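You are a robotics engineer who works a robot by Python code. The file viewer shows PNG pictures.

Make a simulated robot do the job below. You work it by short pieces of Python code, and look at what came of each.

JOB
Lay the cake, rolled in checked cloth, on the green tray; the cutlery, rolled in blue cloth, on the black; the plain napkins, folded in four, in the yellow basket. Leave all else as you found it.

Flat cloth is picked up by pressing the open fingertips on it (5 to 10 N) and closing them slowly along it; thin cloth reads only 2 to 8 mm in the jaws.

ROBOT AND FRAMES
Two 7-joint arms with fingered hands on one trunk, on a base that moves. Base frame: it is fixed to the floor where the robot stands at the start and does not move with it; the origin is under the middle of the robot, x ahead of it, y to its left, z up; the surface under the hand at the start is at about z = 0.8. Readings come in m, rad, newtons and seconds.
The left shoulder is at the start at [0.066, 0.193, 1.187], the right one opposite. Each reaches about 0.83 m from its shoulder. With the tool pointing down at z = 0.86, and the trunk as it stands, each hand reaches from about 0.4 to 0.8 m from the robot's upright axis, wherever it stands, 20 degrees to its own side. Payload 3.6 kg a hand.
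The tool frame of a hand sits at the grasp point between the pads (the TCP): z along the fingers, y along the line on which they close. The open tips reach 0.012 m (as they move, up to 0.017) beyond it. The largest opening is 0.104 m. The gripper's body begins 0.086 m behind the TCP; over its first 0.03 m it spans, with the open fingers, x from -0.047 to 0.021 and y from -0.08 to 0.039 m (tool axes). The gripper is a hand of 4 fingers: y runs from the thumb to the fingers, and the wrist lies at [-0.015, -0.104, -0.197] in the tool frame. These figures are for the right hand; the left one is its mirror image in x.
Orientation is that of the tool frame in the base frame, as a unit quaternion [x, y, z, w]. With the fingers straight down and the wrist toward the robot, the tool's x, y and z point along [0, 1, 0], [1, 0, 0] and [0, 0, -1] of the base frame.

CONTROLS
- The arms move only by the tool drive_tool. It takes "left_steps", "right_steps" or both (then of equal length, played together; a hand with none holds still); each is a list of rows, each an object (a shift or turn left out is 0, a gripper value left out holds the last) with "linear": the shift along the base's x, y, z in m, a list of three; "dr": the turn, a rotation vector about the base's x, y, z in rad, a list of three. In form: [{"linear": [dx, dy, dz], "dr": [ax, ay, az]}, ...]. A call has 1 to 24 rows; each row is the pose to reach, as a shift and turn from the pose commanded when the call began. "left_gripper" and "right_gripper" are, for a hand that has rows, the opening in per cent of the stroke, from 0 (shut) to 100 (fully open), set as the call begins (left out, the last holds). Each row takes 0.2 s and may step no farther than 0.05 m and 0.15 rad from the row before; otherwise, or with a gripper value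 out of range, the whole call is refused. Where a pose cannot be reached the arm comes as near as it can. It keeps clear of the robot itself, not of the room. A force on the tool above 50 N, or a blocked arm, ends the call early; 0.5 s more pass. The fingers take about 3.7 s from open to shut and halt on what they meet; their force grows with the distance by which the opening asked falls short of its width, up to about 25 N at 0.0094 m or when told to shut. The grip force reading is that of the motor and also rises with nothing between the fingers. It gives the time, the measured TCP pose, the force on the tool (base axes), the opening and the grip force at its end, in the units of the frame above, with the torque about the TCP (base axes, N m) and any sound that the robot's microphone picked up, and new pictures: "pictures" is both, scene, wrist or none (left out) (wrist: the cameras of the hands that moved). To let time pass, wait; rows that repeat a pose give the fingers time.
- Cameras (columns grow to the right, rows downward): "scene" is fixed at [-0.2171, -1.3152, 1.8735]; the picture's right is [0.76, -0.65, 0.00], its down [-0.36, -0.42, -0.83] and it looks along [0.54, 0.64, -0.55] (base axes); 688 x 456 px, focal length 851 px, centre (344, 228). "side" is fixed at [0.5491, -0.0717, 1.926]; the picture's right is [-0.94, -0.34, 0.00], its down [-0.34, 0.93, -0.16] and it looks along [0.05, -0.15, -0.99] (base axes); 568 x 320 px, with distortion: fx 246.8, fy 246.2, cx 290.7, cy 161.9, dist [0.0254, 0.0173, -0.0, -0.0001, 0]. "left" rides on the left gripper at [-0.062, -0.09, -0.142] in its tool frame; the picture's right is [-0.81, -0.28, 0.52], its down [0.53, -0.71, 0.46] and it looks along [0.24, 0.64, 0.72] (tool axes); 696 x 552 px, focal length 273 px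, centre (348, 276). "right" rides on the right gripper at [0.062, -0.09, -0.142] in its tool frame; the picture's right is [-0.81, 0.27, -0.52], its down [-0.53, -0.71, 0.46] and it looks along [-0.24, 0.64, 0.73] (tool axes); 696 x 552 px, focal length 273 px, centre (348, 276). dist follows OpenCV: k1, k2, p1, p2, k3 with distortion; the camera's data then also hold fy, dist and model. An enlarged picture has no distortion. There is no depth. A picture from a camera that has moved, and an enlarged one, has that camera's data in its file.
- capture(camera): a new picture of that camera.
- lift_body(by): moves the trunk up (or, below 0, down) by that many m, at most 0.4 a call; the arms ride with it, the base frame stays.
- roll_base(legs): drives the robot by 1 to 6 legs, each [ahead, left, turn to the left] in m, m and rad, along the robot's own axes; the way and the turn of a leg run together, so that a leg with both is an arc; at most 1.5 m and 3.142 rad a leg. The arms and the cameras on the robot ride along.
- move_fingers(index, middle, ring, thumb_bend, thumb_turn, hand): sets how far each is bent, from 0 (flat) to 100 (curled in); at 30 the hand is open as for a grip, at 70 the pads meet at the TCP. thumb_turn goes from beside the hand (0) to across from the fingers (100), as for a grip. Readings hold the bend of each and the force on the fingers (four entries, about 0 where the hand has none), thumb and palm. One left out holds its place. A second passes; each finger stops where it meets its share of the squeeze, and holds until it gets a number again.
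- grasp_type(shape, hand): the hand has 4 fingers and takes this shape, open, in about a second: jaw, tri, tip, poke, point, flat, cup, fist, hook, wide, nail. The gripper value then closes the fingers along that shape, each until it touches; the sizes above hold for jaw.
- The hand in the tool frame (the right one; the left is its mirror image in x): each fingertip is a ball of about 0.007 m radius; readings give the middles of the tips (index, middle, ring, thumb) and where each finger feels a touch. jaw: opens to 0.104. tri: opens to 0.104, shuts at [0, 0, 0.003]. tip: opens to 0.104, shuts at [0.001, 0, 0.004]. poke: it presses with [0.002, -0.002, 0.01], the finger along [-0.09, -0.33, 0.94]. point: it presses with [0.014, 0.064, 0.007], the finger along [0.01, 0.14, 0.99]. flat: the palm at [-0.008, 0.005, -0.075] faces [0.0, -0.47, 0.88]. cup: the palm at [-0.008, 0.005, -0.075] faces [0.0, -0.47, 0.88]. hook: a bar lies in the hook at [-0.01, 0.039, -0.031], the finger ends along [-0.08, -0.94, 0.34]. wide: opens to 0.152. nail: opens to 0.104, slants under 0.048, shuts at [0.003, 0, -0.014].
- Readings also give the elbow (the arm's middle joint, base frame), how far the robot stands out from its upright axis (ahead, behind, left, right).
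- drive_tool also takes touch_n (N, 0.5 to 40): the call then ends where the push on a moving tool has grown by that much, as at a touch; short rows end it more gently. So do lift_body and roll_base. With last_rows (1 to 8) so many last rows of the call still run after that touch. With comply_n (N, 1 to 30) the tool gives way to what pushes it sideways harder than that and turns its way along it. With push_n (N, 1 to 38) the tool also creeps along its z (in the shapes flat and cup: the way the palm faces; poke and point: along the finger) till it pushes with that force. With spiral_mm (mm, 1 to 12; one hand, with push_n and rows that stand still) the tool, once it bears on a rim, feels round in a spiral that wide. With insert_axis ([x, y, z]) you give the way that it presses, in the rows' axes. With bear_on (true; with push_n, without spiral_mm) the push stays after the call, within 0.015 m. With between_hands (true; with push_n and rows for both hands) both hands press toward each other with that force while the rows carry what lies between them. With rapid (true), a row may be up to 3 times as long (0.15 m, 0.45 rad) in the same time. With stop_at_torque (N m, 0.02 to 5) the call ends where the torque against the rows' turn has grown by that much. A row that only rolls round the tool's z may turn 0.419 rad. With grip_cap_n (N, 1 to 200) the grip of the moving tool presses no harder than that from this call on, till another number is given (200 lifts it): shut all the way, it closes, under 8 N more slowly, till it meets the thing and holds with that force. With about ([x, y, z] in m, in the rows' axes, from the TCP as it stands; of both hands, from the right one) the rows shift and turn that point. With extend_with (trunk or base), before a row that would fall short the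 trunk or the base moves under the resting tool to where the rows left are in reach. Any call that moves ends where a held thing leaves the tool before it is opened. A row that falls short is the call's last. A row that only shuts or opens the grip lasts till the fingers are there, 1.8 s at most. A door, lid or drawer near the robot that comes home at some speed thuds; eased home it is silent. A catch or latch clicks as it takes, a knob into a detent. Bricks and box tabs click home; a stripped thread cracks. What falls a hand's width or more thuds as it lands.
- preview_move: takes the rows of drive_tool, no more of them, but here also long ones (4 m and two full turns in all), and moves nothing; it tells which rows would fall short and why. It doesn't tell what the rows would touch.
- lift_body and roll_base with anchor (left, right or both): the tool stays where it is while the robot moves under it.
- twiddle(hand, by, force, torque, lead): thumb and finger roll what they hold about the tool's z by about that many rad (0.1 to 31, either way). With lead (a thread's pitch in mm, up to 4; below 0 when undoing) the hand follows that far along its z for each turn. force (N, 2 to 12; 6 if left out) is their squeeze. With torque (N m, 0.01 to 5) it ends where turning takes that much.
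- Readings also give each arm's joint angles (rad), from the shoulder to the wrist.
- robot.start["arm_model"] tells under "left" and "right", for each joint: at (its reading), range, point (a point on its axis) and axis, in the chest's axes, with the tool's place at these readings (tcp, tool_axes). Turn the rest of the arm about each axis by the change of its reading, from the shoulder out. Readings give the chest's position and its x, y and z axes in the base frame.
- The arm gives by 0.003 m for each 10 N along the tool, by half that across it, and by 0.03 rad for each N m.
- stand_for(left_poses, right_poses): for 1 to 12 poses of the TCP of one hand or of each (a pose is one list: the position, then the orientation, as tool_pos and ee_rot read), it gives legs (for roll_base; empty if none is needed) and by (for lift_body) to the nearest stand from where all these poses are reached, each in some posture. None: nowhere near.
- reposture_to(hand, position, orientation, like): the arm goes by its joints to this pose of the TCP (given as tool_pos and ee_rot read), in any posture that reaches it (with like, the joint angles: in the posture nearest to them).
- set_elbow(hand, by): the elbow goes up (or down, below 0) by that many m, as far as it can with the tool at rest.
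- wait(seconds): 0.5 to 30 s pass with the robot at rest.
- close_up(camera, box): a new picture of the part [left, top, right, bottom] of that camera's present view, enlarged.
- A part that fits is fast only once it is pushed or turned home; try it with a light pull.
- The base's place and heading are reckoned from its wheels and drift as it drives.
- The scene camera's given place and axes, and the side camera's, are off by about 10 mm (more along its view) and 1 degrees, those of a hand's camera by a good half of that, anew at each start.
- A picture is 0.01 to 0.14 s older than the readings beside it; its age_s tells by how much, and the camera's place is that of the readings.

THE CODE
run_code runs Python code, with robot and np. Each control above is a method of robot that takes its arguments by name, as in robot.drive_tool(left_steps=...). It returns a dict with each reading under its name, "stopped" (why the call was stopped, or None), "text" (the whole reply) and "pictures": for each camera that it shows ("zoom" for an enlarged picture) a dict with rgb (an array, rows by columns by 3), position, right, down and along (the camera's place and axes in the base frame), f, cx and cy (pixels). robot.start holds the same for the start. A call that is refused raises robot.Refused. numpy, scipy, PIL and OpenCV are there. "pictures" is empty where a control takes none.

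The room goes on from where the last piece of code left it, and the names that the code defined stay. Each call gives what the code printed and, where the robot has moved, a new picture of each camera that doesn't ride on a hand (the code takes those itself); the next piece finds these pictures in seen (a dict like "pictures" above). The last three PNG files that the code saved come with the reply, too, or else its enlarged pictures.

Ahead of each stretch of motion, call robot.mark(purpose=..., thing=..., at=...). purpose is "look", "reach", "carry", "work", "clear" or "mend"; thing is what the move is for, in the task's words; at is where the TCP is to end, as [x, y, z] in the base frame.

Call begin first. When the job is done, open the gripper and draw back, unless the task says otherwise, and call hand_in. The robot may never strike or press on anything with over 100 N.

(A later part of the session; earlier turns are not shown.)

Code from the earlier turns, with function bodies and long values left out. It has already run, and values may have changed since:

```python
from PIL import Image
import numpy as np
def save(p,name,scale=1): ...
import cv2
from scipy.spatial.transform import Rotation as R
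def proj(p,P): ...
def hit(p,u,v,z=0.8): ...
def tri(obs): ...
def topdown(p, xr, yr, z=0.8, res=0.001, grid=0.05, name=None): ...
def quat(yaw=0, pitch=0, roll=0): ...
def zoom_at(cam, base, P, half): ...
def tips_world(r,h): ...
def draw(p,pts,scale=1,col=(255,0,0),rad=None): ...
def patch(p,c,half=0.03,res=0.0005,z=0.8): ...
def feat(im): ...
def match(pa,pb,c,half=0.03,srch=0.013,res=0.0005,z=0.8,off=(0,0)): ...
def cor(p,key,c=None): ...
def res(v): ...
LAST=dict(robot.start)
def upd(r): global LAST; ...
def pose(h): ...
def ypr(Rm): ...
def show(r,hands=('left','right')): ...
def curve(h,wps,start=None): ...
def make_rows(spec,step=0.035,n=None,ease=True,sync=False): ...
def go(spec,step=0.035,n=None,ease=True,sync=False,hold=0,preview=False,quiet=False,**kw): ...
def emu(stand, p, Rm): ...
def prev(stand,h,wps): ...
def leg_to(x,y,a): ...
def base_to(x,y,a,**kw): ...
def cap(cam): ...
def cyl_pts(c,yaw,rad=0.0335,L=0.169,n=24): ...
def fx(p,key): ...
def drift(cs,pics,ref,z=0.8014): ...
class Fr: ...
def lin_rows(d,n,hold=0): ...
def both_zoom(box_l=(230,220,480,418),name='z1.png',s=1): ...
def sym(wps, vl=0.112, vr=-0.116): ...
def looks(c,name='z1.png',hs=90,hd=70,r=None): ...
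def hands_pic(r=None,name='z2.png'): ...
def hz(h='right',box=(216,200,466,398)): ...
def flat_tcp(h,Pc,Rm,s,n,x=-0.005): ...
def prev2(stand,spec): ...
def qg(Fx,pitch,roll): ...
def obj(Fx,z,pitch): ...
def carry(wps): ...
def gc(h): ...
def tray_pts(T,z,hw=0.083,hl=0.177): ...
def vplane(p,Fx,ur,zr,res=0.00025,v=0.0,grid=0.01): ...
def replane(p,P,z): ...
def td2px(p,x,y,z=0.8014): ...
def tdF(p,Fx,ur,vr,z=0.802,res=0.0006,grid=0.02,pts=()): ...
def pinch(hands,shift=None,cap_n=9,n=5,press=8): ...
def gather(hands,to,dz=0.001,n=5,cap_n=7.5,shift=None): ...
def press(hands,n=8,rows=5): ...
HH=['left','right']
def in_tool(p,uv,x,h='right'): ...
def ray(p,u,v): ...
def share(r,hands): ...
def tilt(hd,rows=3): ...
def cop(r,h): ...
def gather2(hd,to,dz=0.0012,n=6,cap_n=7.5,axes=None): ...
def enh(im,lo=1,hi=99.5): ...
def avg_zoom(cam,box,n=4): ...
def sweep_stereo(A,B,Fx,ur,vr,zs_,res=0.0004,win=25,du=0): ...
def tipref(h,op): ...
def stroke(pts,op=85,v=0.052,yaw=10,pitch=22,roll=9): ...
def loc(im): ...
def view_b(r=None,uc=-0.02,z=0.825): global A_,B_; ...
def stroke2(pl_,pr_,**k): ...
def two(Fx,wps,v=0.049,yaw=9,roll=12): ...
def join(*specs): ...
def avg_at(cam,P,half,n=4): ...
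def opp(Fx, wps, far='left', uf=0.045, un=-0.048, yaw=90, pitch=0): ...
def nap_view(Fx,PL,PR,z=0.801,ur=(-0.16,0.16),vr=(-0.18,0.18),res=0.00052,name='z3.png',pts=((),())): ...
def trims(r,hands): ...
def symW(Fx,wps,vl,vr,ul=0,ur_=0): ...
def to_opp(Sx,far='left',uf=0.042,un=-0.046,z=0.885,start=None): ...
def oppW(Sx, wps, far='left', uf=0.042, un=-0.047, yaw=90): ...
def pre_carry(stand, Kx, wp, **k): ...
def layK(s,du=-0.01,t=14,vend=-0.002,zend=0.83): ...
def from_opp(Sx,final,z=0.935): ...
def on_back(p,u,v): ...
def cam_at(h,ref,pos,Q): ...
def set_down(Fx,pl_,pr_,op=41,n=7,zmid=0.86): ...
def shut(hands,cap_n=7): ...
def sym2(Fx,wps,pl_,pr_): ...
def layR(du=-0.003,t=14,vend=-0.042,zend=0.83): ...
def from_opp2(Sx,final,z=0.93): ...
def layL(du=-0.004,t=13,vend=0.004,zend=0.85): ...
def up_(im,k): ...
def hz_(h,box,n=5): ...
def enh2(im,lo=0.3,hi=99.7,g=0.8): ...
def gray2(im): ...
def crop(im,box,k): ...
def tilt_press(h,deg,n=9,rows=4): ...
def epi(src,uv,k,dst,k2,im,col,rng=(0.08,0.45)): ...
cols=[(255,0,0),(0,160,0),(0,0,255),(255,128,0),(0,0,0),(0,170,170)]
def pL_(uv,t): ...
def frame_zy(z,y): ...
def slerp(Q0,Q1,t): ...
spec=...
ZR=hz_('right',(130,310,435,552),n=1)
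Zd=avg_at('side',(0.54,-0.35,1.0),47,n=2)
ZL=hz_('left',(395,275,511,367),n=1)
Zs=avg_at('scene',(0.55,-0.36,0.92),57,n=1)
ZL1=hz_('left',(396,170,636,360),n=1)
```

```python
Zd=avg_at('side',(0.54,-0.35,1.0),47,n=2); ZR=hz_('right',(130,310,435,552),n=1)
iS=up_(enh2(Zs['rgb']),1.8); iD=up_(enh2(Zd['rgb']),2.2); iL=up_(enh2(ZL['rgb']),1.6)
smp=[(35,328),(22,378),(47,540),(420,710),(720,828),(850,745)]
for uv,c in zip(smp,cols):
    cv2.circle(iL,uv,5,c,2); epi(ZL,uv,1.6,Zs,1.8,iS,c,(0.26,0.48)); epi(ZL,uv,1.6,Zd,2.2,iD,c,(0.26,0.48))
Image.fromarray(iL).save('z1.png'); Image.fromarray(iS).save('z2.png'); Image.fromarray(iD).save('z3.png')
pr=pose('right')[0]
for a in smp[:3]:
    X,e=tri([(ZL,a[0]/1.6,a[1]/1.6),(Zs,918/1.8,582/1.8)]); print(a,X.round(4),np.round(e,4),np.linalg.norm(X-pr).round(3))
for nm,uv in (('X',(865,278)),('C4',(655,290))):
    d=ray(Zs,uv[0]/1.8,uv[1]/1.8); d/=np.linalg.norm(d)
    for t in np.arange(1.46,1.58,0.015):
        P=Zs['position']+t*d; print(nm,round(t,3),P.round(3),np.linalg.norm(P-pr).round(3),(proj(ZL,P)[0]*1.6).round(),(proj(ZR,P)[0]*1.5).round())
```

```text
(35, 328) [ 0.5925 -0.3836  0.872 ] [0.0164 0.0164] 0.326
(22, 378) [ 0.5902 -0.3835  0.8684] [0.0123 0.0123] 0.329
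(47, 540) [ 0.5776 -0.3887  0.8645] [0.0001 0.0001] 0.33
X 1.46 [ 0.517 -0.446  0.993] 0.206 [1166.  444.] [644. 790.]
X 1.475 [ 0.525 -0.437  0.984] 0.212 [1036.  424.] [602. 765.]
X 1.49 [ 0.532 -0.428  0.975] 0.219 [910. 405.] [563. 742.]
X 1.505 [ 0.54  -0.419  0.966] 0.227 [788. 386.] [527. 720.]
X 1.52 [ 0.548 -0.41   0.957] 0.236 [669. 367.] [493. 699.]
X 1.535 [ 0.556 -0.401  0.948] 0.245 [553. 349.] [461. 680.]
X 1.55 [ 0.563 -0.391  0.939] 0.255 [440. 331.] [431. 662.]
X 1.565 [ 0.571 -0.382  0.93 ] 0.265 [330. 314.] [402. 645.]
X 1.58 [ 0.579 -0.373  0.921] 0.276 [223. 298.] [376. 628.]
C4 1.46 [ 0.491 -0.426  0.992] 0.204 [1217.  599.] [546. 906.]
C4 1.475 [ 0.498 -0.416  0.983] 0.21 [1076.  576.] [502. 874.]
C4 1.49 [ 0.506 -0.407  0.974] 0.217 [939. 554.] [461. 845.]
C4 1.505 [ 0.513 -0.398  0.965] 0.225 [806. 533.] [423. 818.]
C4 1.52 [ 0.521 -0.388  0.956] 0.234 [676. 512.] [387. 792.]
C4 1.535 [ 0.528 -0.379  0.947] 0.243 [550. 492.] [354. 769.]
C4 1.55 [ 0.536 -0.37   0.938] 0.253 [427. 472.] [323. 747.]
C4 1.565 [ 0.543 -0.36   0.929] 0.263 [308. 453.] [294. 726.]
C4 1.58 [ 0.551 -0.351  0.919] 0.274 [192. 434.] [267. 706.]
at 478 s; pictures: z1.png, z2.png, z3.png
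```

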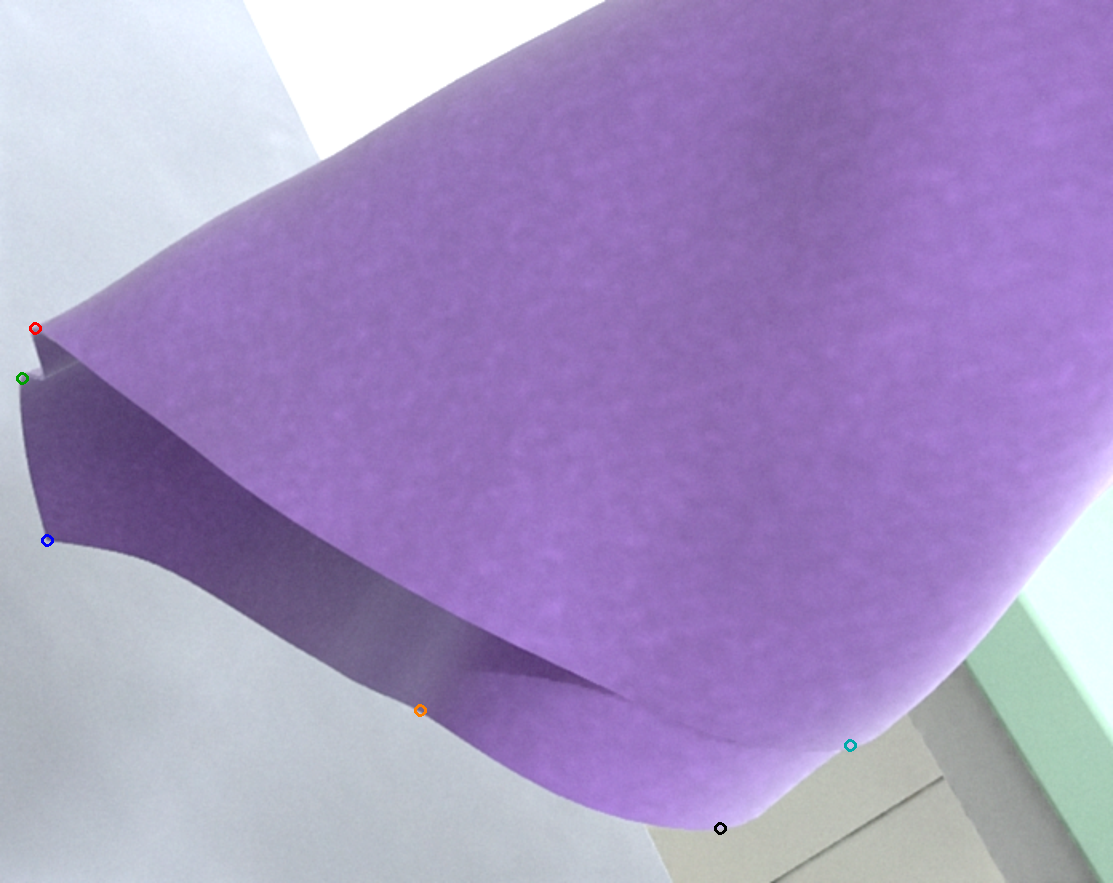

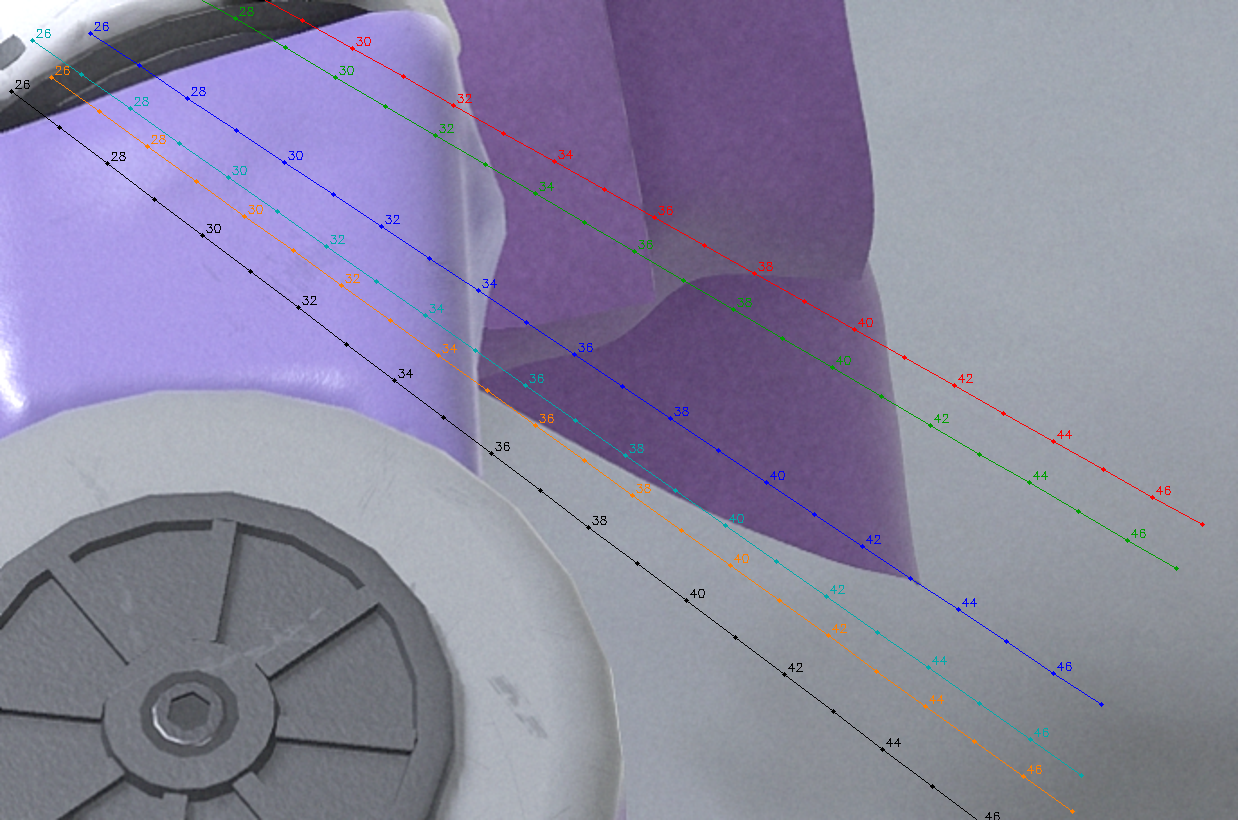

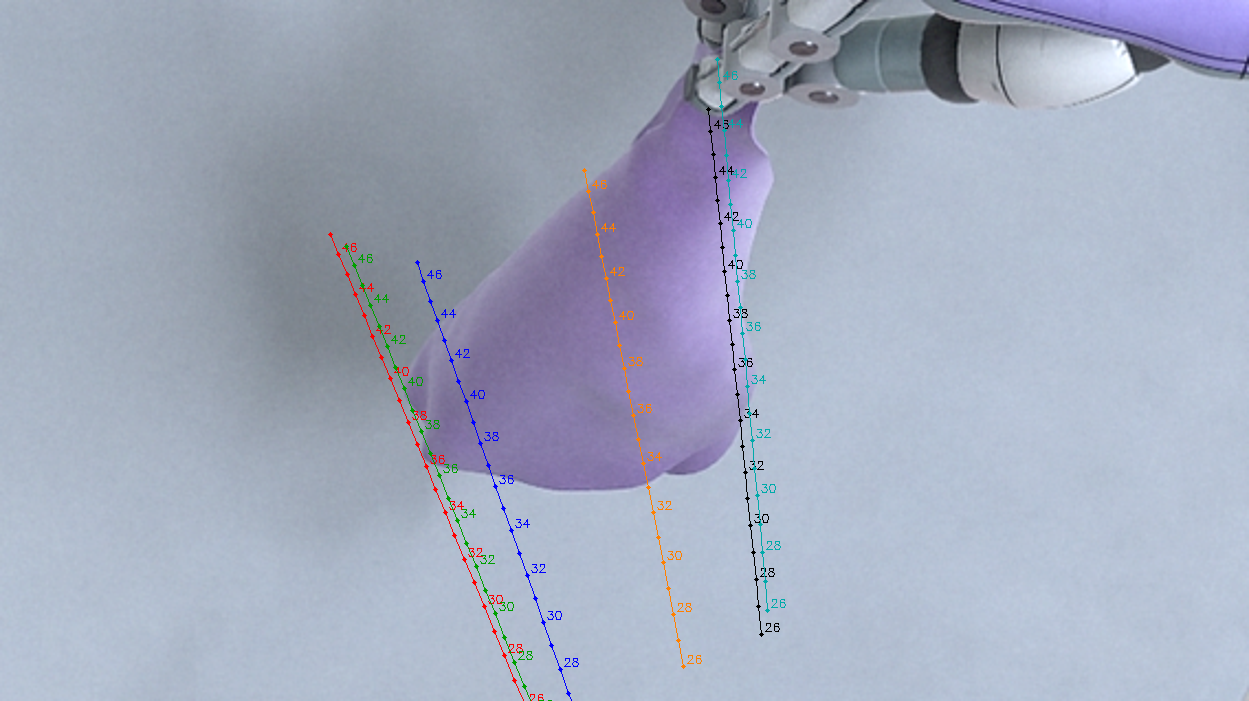

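```python
Q0=pose('right')[1]; p0=pose('right')[0]; QL0=pose('left')[1]
def rz(a): return R.from_euler('z',a,degrees=True)
PH=np.array([0.44,-0.27,1.19]); ang=100
Xp=PH+rz(ang).apply([0.03,-0.024,-0.235]); print(Xp)
QLa=quat(-35,0,-75); zL=QLa.apply([0,0,1]); print(QLa.as_matrix().T.round(2))
spec={'right':[(0.5*(p0+PH)+[0.01,0,0],rz(ang/2)*Q0),(PH,rz(ang)*Q0)],'left':[(np.array([0.505,-0.155,0.975]),slerp(QL0,QLa,0.6)),(Xp-0.10*zL,QLa)]}
go(spec,n=18,sync=True,preview=True)
prev2(None,{'right':[(PH,rz(ang)*Q0)],'left':[(Xp+0.015*zL,QLa)]})
```

```text
[ 0.45842594 -0.23628821  0.955     ]
[[ 0.15  0.21 -0.97]
 [ 0.82 -0.57  0.  ]
 [-0.55 -0.79 -0.26]]
18 rows: every row is in reach
left fingertips at the last pose, as now bent (base frame): [[0.533, -0.178, 0.986], [0.535, -0.174, 0.969], [0.54, -0.168, 0.954], [0.488, -0.143, 0.98]]
right fingertips at the last pose, as now bent (base frame): [[0.432, -0.268, 1.189], [0.449, -0.263, 1.186], [0.467, -0.263, 1.185], [0.442, -0.272, 1.184]]
None -> ['every row is in reach']
at 478 s; pictures: scene, side
```

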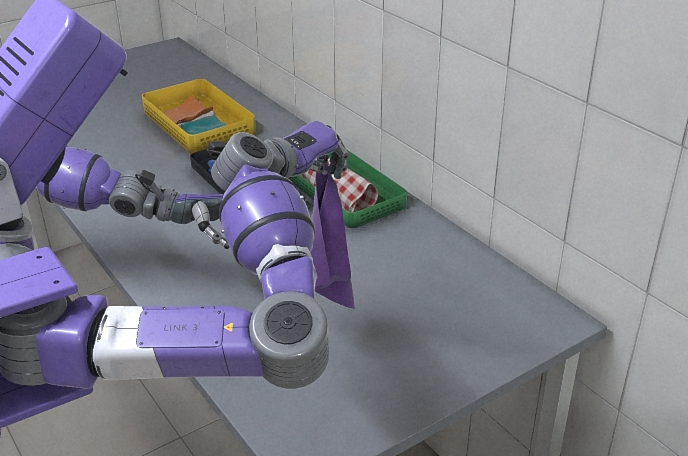

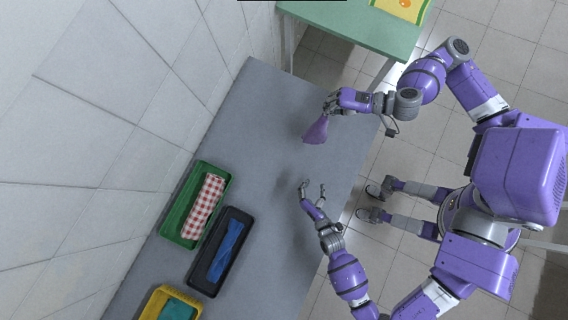

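```python
robot.mark(purpose='reach',thing='purple napkin second corner',at=[float(x) for x in Xp])
r=go(spec,n=18,sync=True,left_gripper=28)
PL,PR=hands_pic(None,'z1.png')
Zs=avg_at('scene',(0.45,-0.25,0.98),110,n=1); Image.fromarray(up_(enh2(Zs['rgb']),1.6)).save('z2.png')
```

```text
t 481.5 stopped: None base [-0.0606, -0.2654, -0.12]
  right pos [0.4402, -0.2706, 1.19] ypr [105.  -35.4   9.8] F [1.4, 2.3, -1.1] open 0.0 grip 8.9 [0.0, 0.1, 0.0, 0.1, 0.1, 0.0] elbow [0.279, -0.564, 1.173]
  left pos [0.5135, -0.1572, 0.9806] ypr [-33.9   1.1 -74.7] F [-0.4, 0.1, -1.1] open 0.0306 grip 0.1 [0.0, 0.1, 0.0, 0.0, 0.1, 0.1] elbow [0.286, 0.087, 1.158]
  > left joints allow a turn about the tool's z of: [0.524, -0.524]
  > right joints allow a turn about the tool's z of: [3.316, -0.524]
  > stops so far: 1
at 483 s; pictures: scene, side, z1.png, z2.png
```

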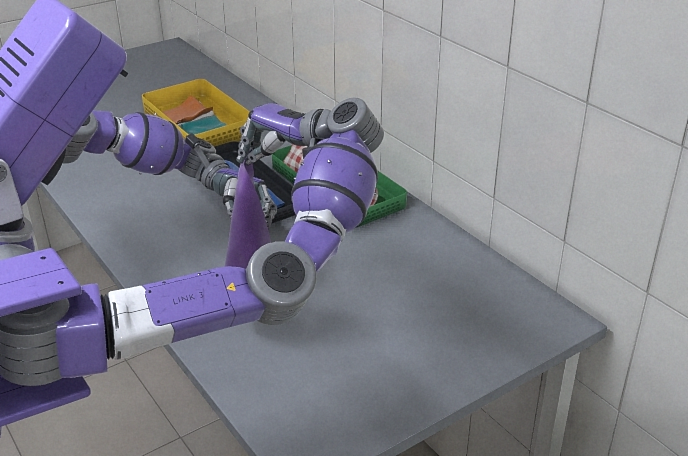

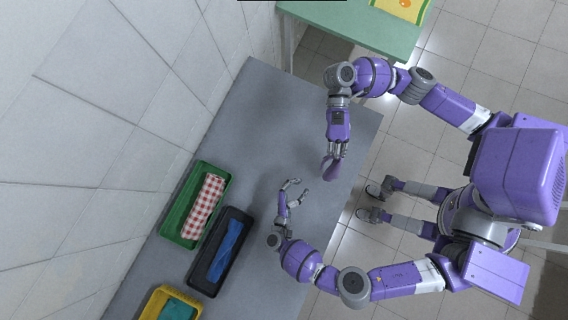

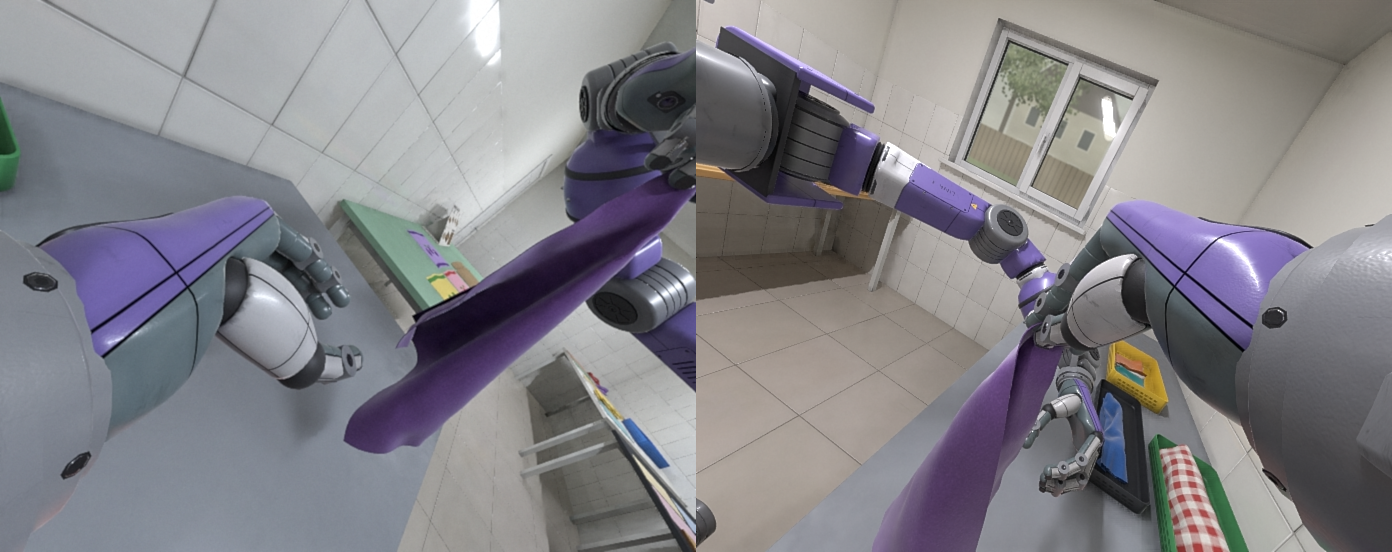

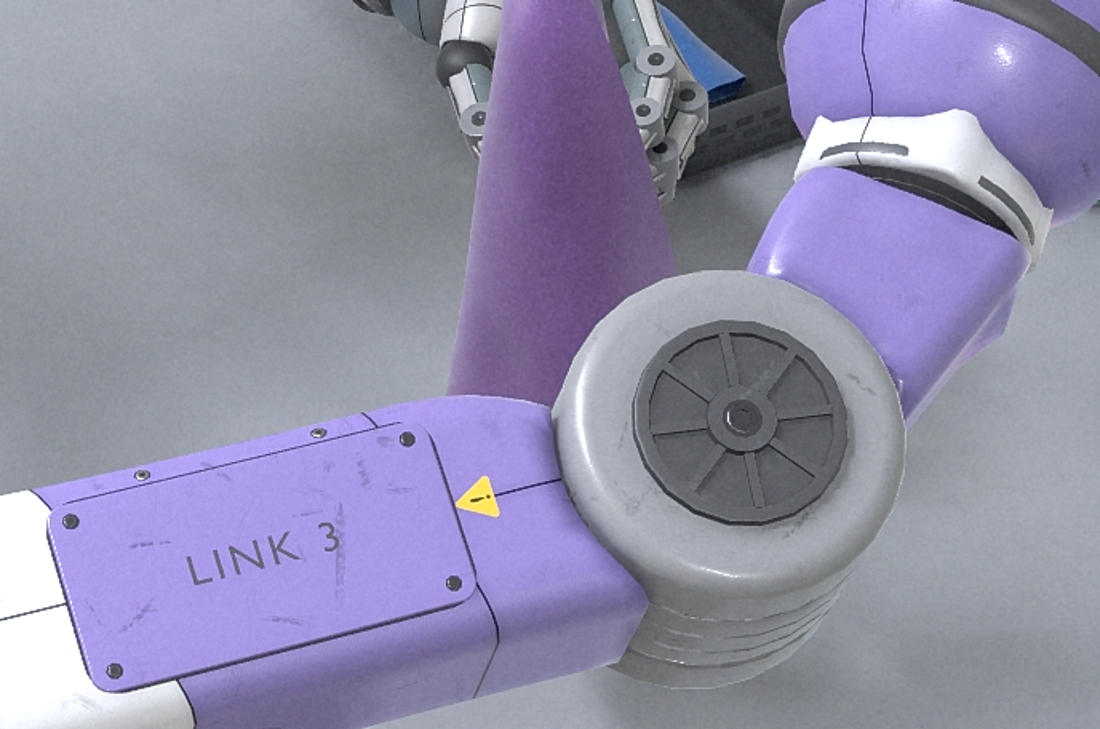

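```python
for i in range(2): _=cap('left')
ZL=hz_('left',(335,270,565,452),n=1); ZR=hz_('right',(150,390,354,552),n=1); Zd=avg_at('side',(0.45,-0.24,1.0),47,n=1)
iL=up_(enh2(ZL['rgb'],g=0.6),1.6); iR=up_(enh2(ZR['rgb']),1.6); iD=up_(enh2(Zd['rgb']),2.2)
pr=pose('right')[0]
pred={'X':(0.549,-0.408,0.955),'C4':(0.524,-0.384,0.952),'C3':(0.5776,-0.3887,0.8645)}
for k,P in pred.items():
    P=pr+rz(100).apply(np.array(P)-p0)
    for Z_,im,kk in ((ZL,iL,1.6),(ZR,iR,1.6),(Zd,iD,2.2)):
        q,_=proj(Z_,P); q=tuple(int(x) for x in q*kk); cv2.circle(im,q,4,(255,0,0),1); cv2.putText(im,k,(q[0]+5,q[1]),cv2.FONT_HERSHEY_SIMPLEX,0.5,(255,0,0),1)
Image.fromarray(iL).save('z1.png'); Image.fromarray(iR).save('z2.png'); Image.fromarray(iD).save('z3.png')
```

```text
at 484 s; pictures: z1.png, z2.png, z3.png
```

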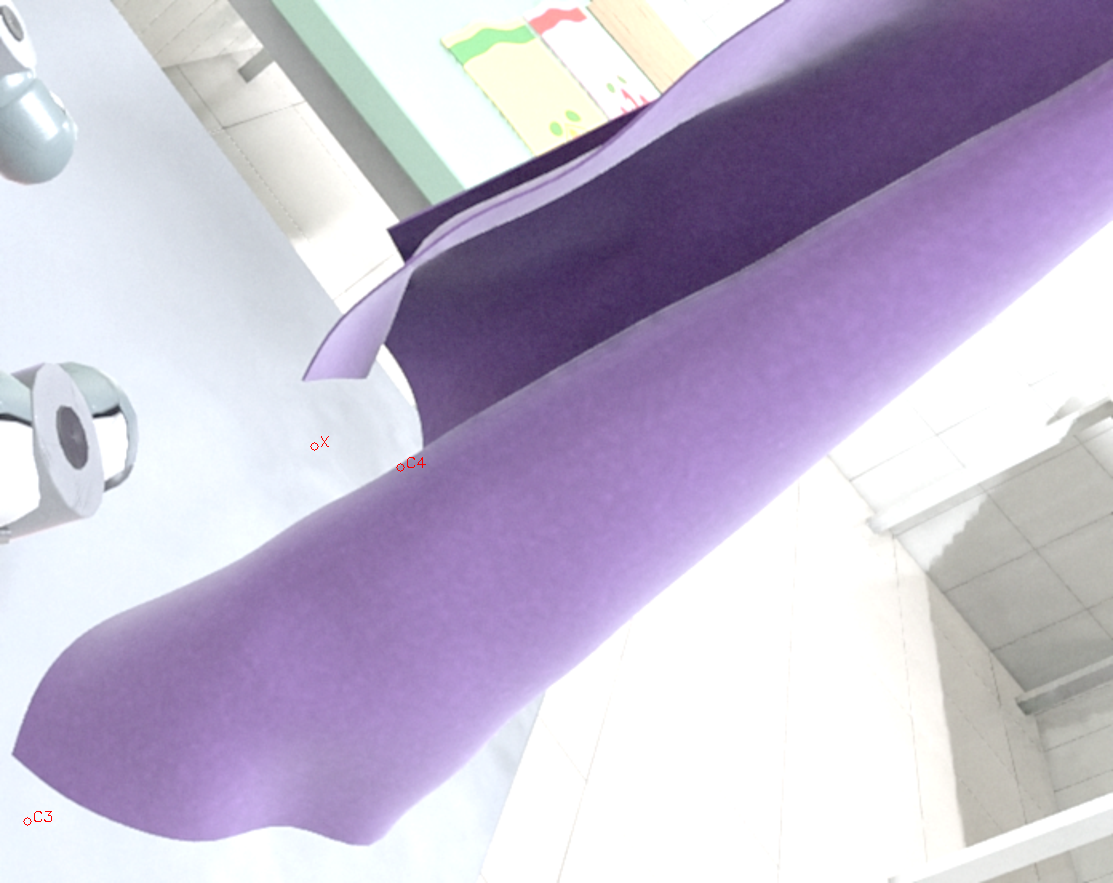

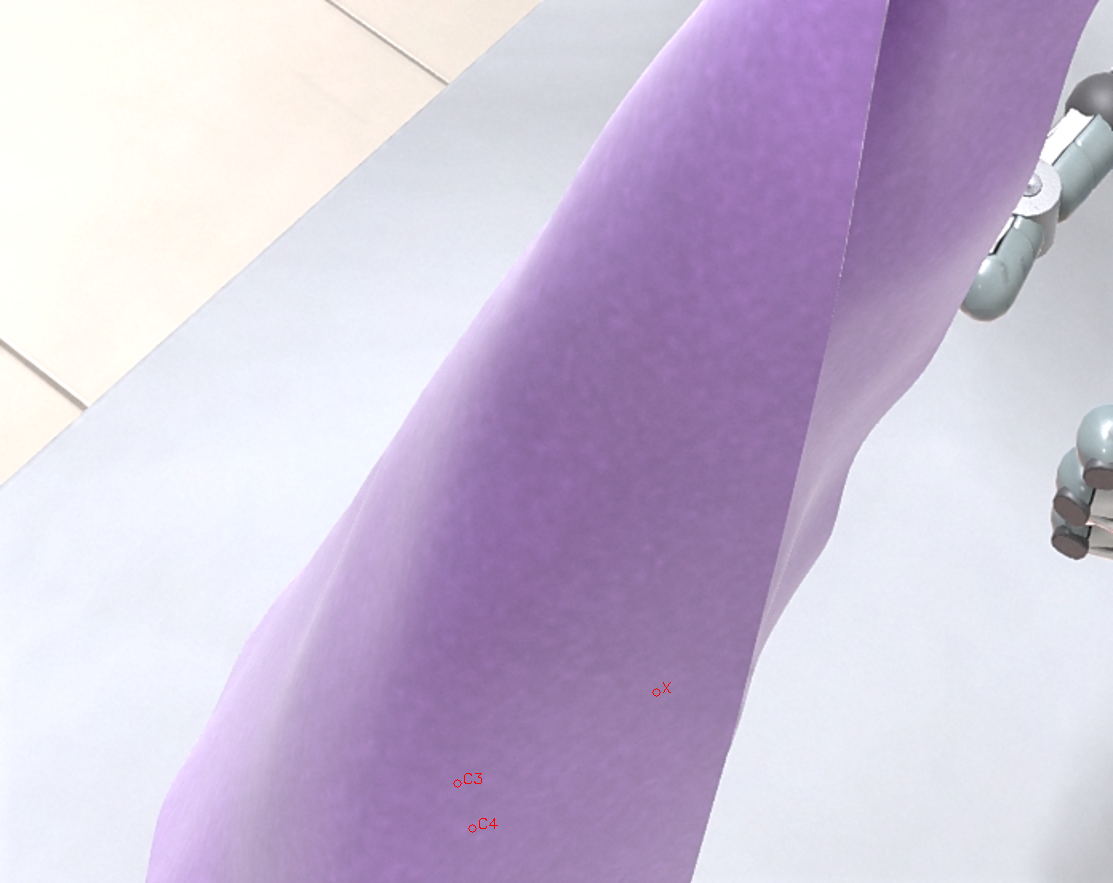

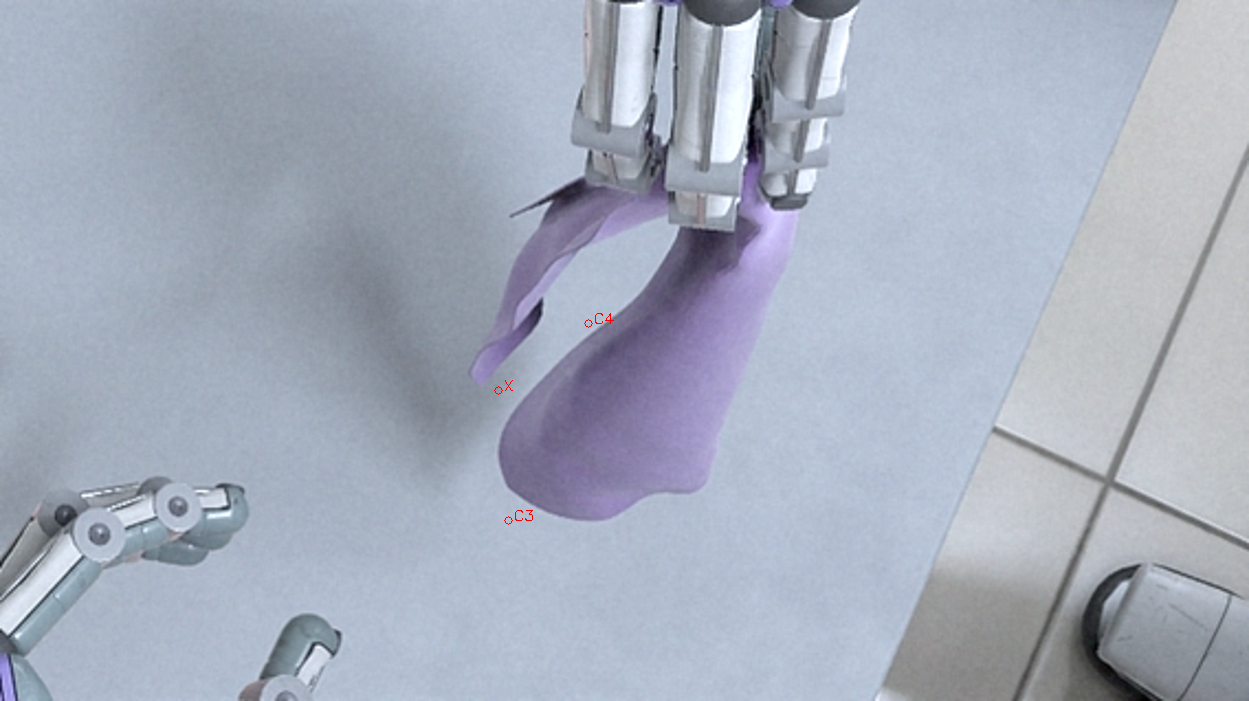

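```python
ZL=hz_('left',(335,270,565,452),n=1); Zd=avg_at('side',(0.45,-0.24,1.0),47,n=2)
iL=up_(enh2(ZL['rgb'],g=0.6),1.6); iD=up_(enh2(Zd['rgb']),2.2)
for h in HH:
    for P in tips_world(LAST,h):
        q,zz=proj(Zd,P); cv2.circle(iD,tuple(int(x) for x in q*2.2),int(0.007*Zd['f']*2.2/zz),(255,0,0),1)
smp=[(303,380),(365,378),(350,315),(440,235),(388,230),(12,752)]
for uv,c in zip(smp,cols):
    cv2.circle(iL,uv,5,c,1); epi(ZL,uv,1.6,Zd,2.2,iD,c,(0.20,0.34))
Image.fromarray(iL).save('z1.png'); Image.fromarray(iD).save('z3.png')
for t in np.arange(0.22,0.30,0.01):
    P=pL_((303,380),t); print(round(t,2),P.round(4),np.linalg.norm(P-pr).round(4))
```

```text
0.22 [ 0.4759 -0.2005  0.9815] 0.2229
0.23 [ 0.4745 -0.2093  0.9769] 0.2243
0.24 [ 0.473  -0.2181  0.9724] 0.2262
0.25 [ 0.4715 -0.2269  0.9679] 0.2286
0.26 [ 0.4701 -0.2357  0.9633] 0.2313
0.27 [ 0.4686 -0.2445  0.9588] 0.2344
0.28 [ 0.4671 -0.2533  0.9543] 0.2379
0.29 [ 0.4657 -0.262   0.9497] 0.2418
at 484 s; pictures: z1.png, z3.png
```

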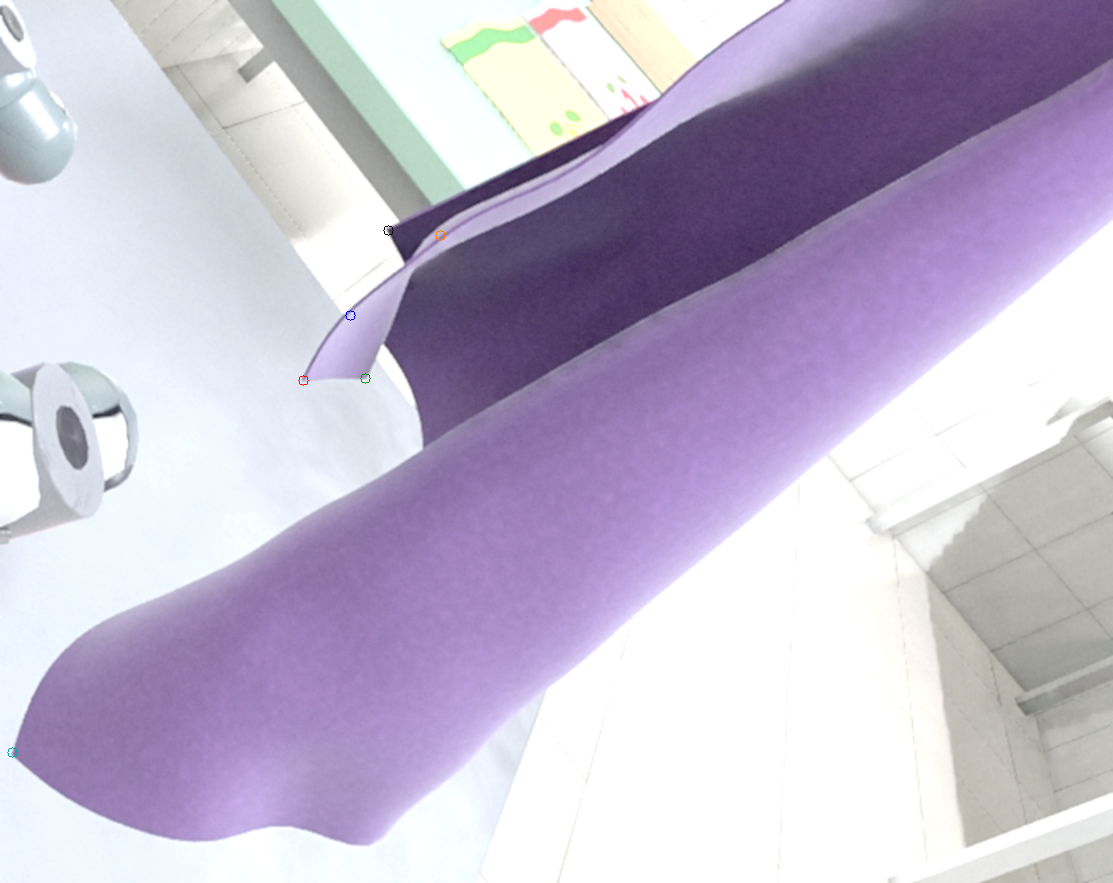

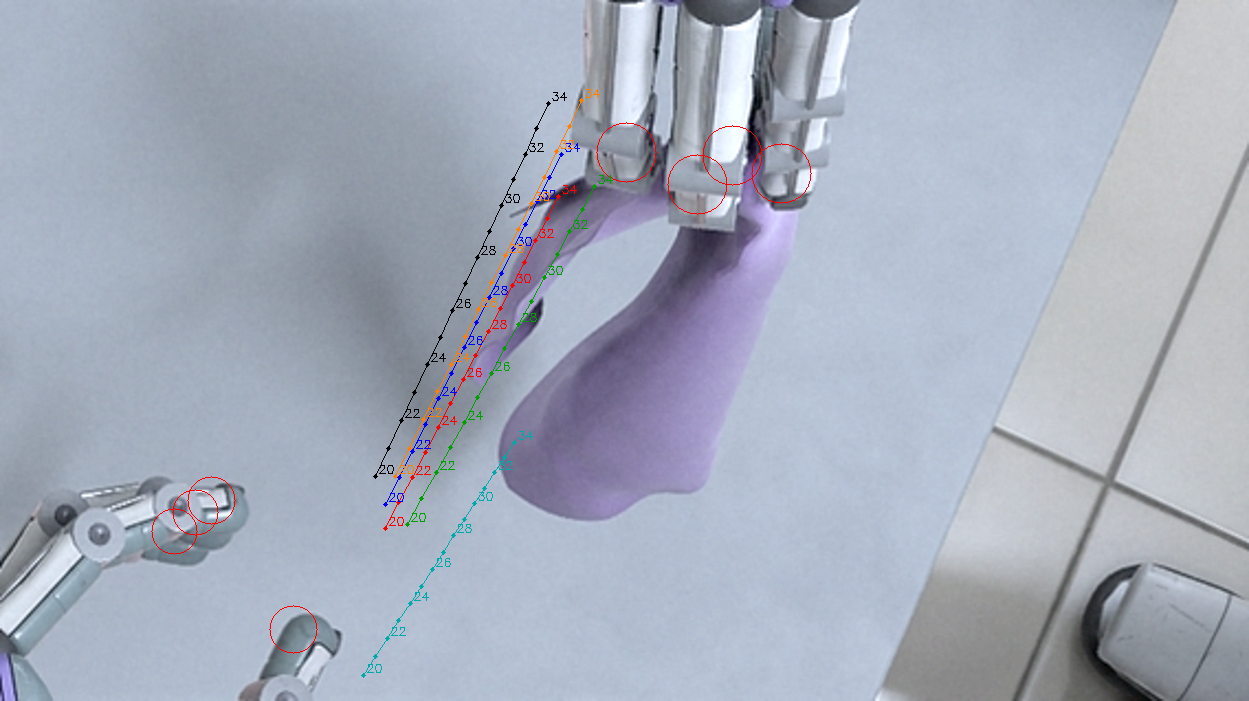

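```python
Xc=pL_((303,380),0.262); gX=pL_((365,378),0.290); bX=pL_((345,316),0.257); oX=pL_((440,230),0.256)
print(Xc.round(4),gX.round(4),bX.round(4),oX.round(4))
e1=(bX-Xc)/np.linalg.norm(bX-Xc); e2=(gX-Xc)/np.linalg.norm(gX-Xc); n2=np.cross(e1,e2); n2/=np.linalg.norm(n2); print(e1.round(2),e2.round(2),n2.round(2),np.degrees(np.arccos(e1@e2)))
QL1=pose('left')[1]
QG2=frame_zy((-0.50,-0.85,-0.17),(0.85,-0.5,0.0)); print(QG2.as_matrix().T.round(2))
GX=Xc+0.016*e1+0.014*e2
iL=up_(enh2(ZL['rgb'],g=0.6),1.6); iD=up_(enh2(Zd['rgb']),2.2)
tp=GX+QG2.apply(np.array(LAST['left_fingertips']))
for Z_,im,kk,off in ((ZL,iL,1.6,0),(Zd,iD,2.2,np.array([15,10]))):
    q,_=proj(Z_,GX); cv2.circle(im,tuple(int(x) for x in q*kk+off),6,(0,200,0),2)
    for P in tp:
        q,zz=proj(Z_,P); cv2.circle(im,tuple(int(x) for x in q*kk+off),int(0.007*Z_['f']*kk/zz),(255,0,0),1)
Image.fromarray(iL).save('z1.png'); Image.fromarray(iD).save('z3.png')
z2=QG2.apply([0,0,1])
spec={'left':[(GX-0.045*z2,QG2),(GX,QG2)]}; go(spec,n=7,preview=True)
```

```text
[ 0.4698 -0.2374  0.9624] [ 0.4583 -0.2655  0.9594] [ 0.4745 -0.2394  0.9766] [ 0.476  -0.2474  0.9989]
[ 0.31 -0.13  0.94] [-0.38 -0.92 -0.1 ] [ 0.88 -0.32 -0.34] 95.08789924628864
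[[ 0.09  0.15 -0.99]
 [ 0.86 -0.51 -0.  ]
 [-0.5  -0.85 -0.17]]
7 rows: every row is in reach
left fingertips at the last pose, as now bent (base frame): [[0.485, -0.268, 0.982], [0.487, -0.266, 0.965], [0.49, -0.261, 0.949], [0.449, -0.244, 0.976]]
at 484 s; pictures: scene, side, z1.png, z3.png
```

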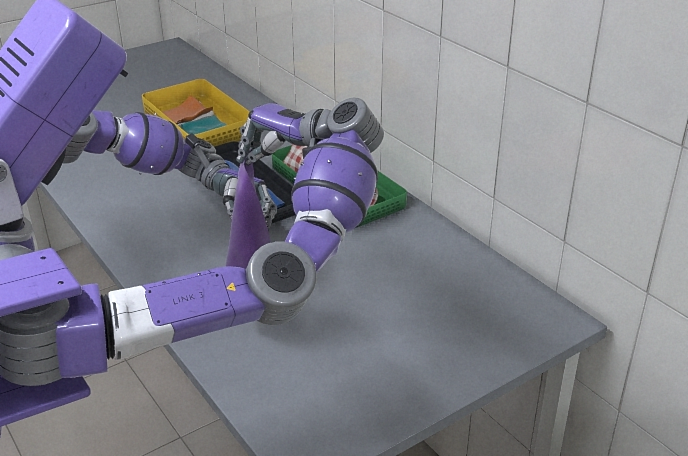

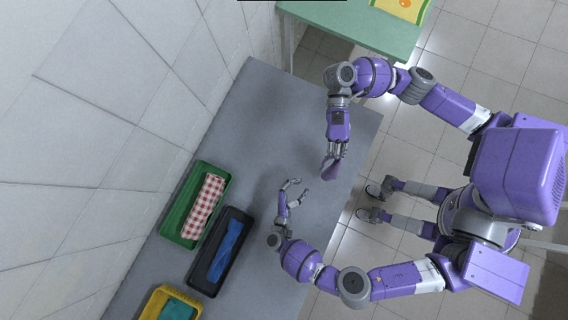

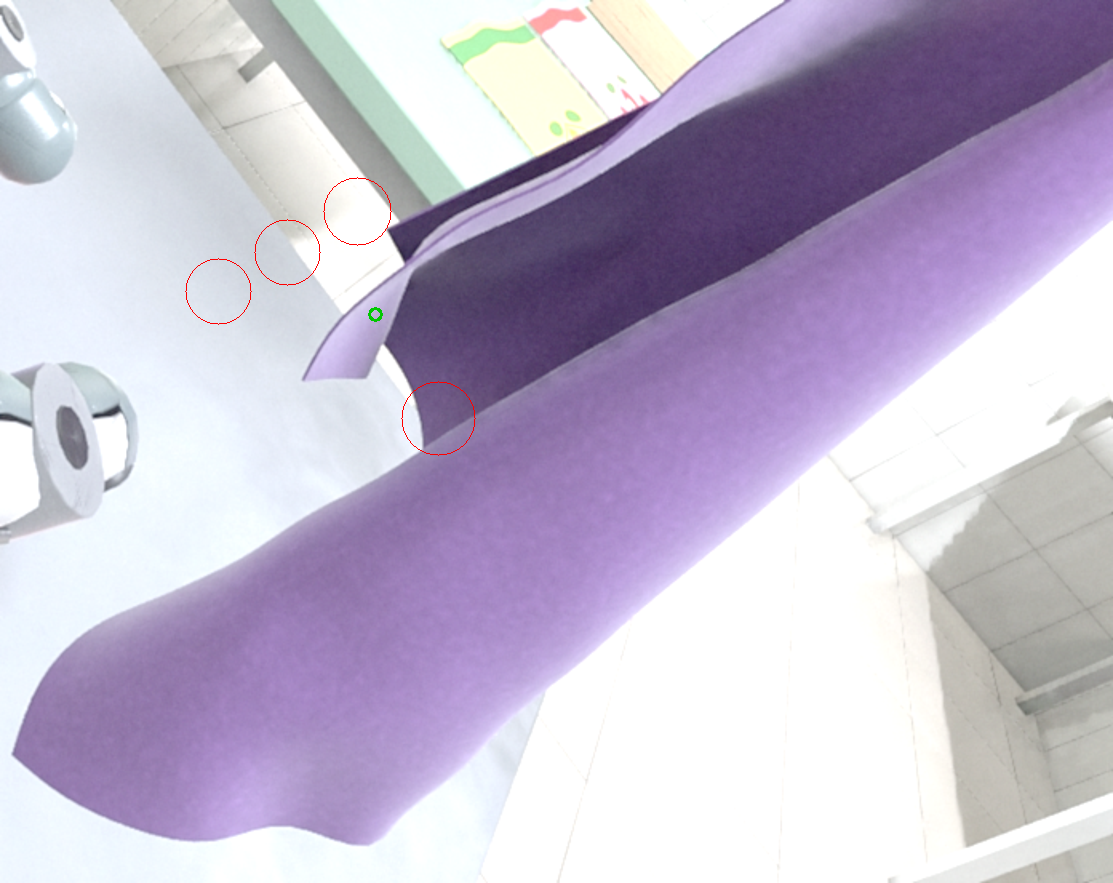

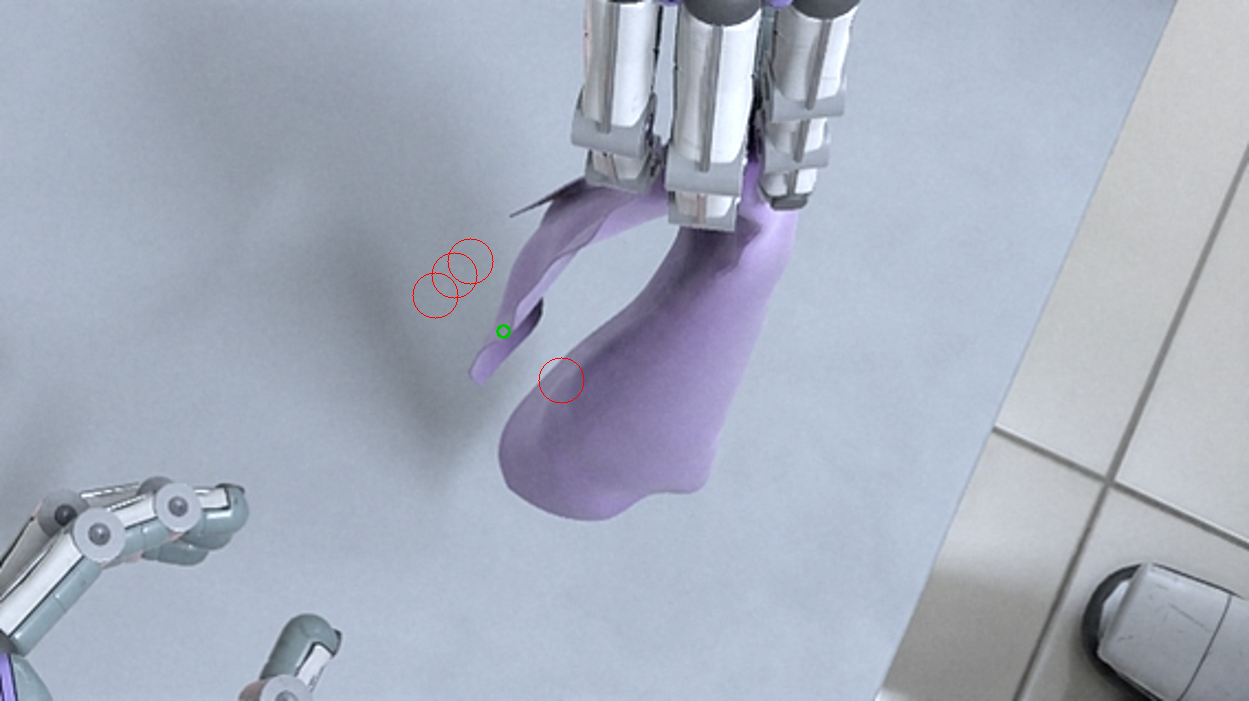

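```python
GX2=GX+0.003*QG2.apply([0,1,0])
r=go({'left':[(GX2-0.045*z2,QG2),(GX2,QG2)]},n=8,left_gripper=21)
ZL=hz_('left',(270,250,470,409),n=1); Zd=avg_at('side',(0.45,-0.24,1.0),47,n=1)
Image.fromarray(up_(enh2(ZL['rgb'],g=0.6),1.5)).save('z1.png'); Image.fromarray(up_(enh2(Zd['rgb']),2)).save('z3.png')
```

```text
t 486.0 stopped: None base [-0.0606, -0.2654, -0.12]
  left pos [0.4721, -0.2545, 0.9761] ypr [-31.2  -0.6 -80.2] F [-0.4, 0.0, -1.2] open 0.0228 grip 0.1 [0.0, 0.0, 0.0, 0.0, 0.0, 0.1] elbow [0.277, 0.099, 1.151]
  > left joints allow a turn about the tool's z of: [1.047, -0.524]
  > stops so far: 1
at 486 s; pictures: scene, side, z1.png, z3.png
```

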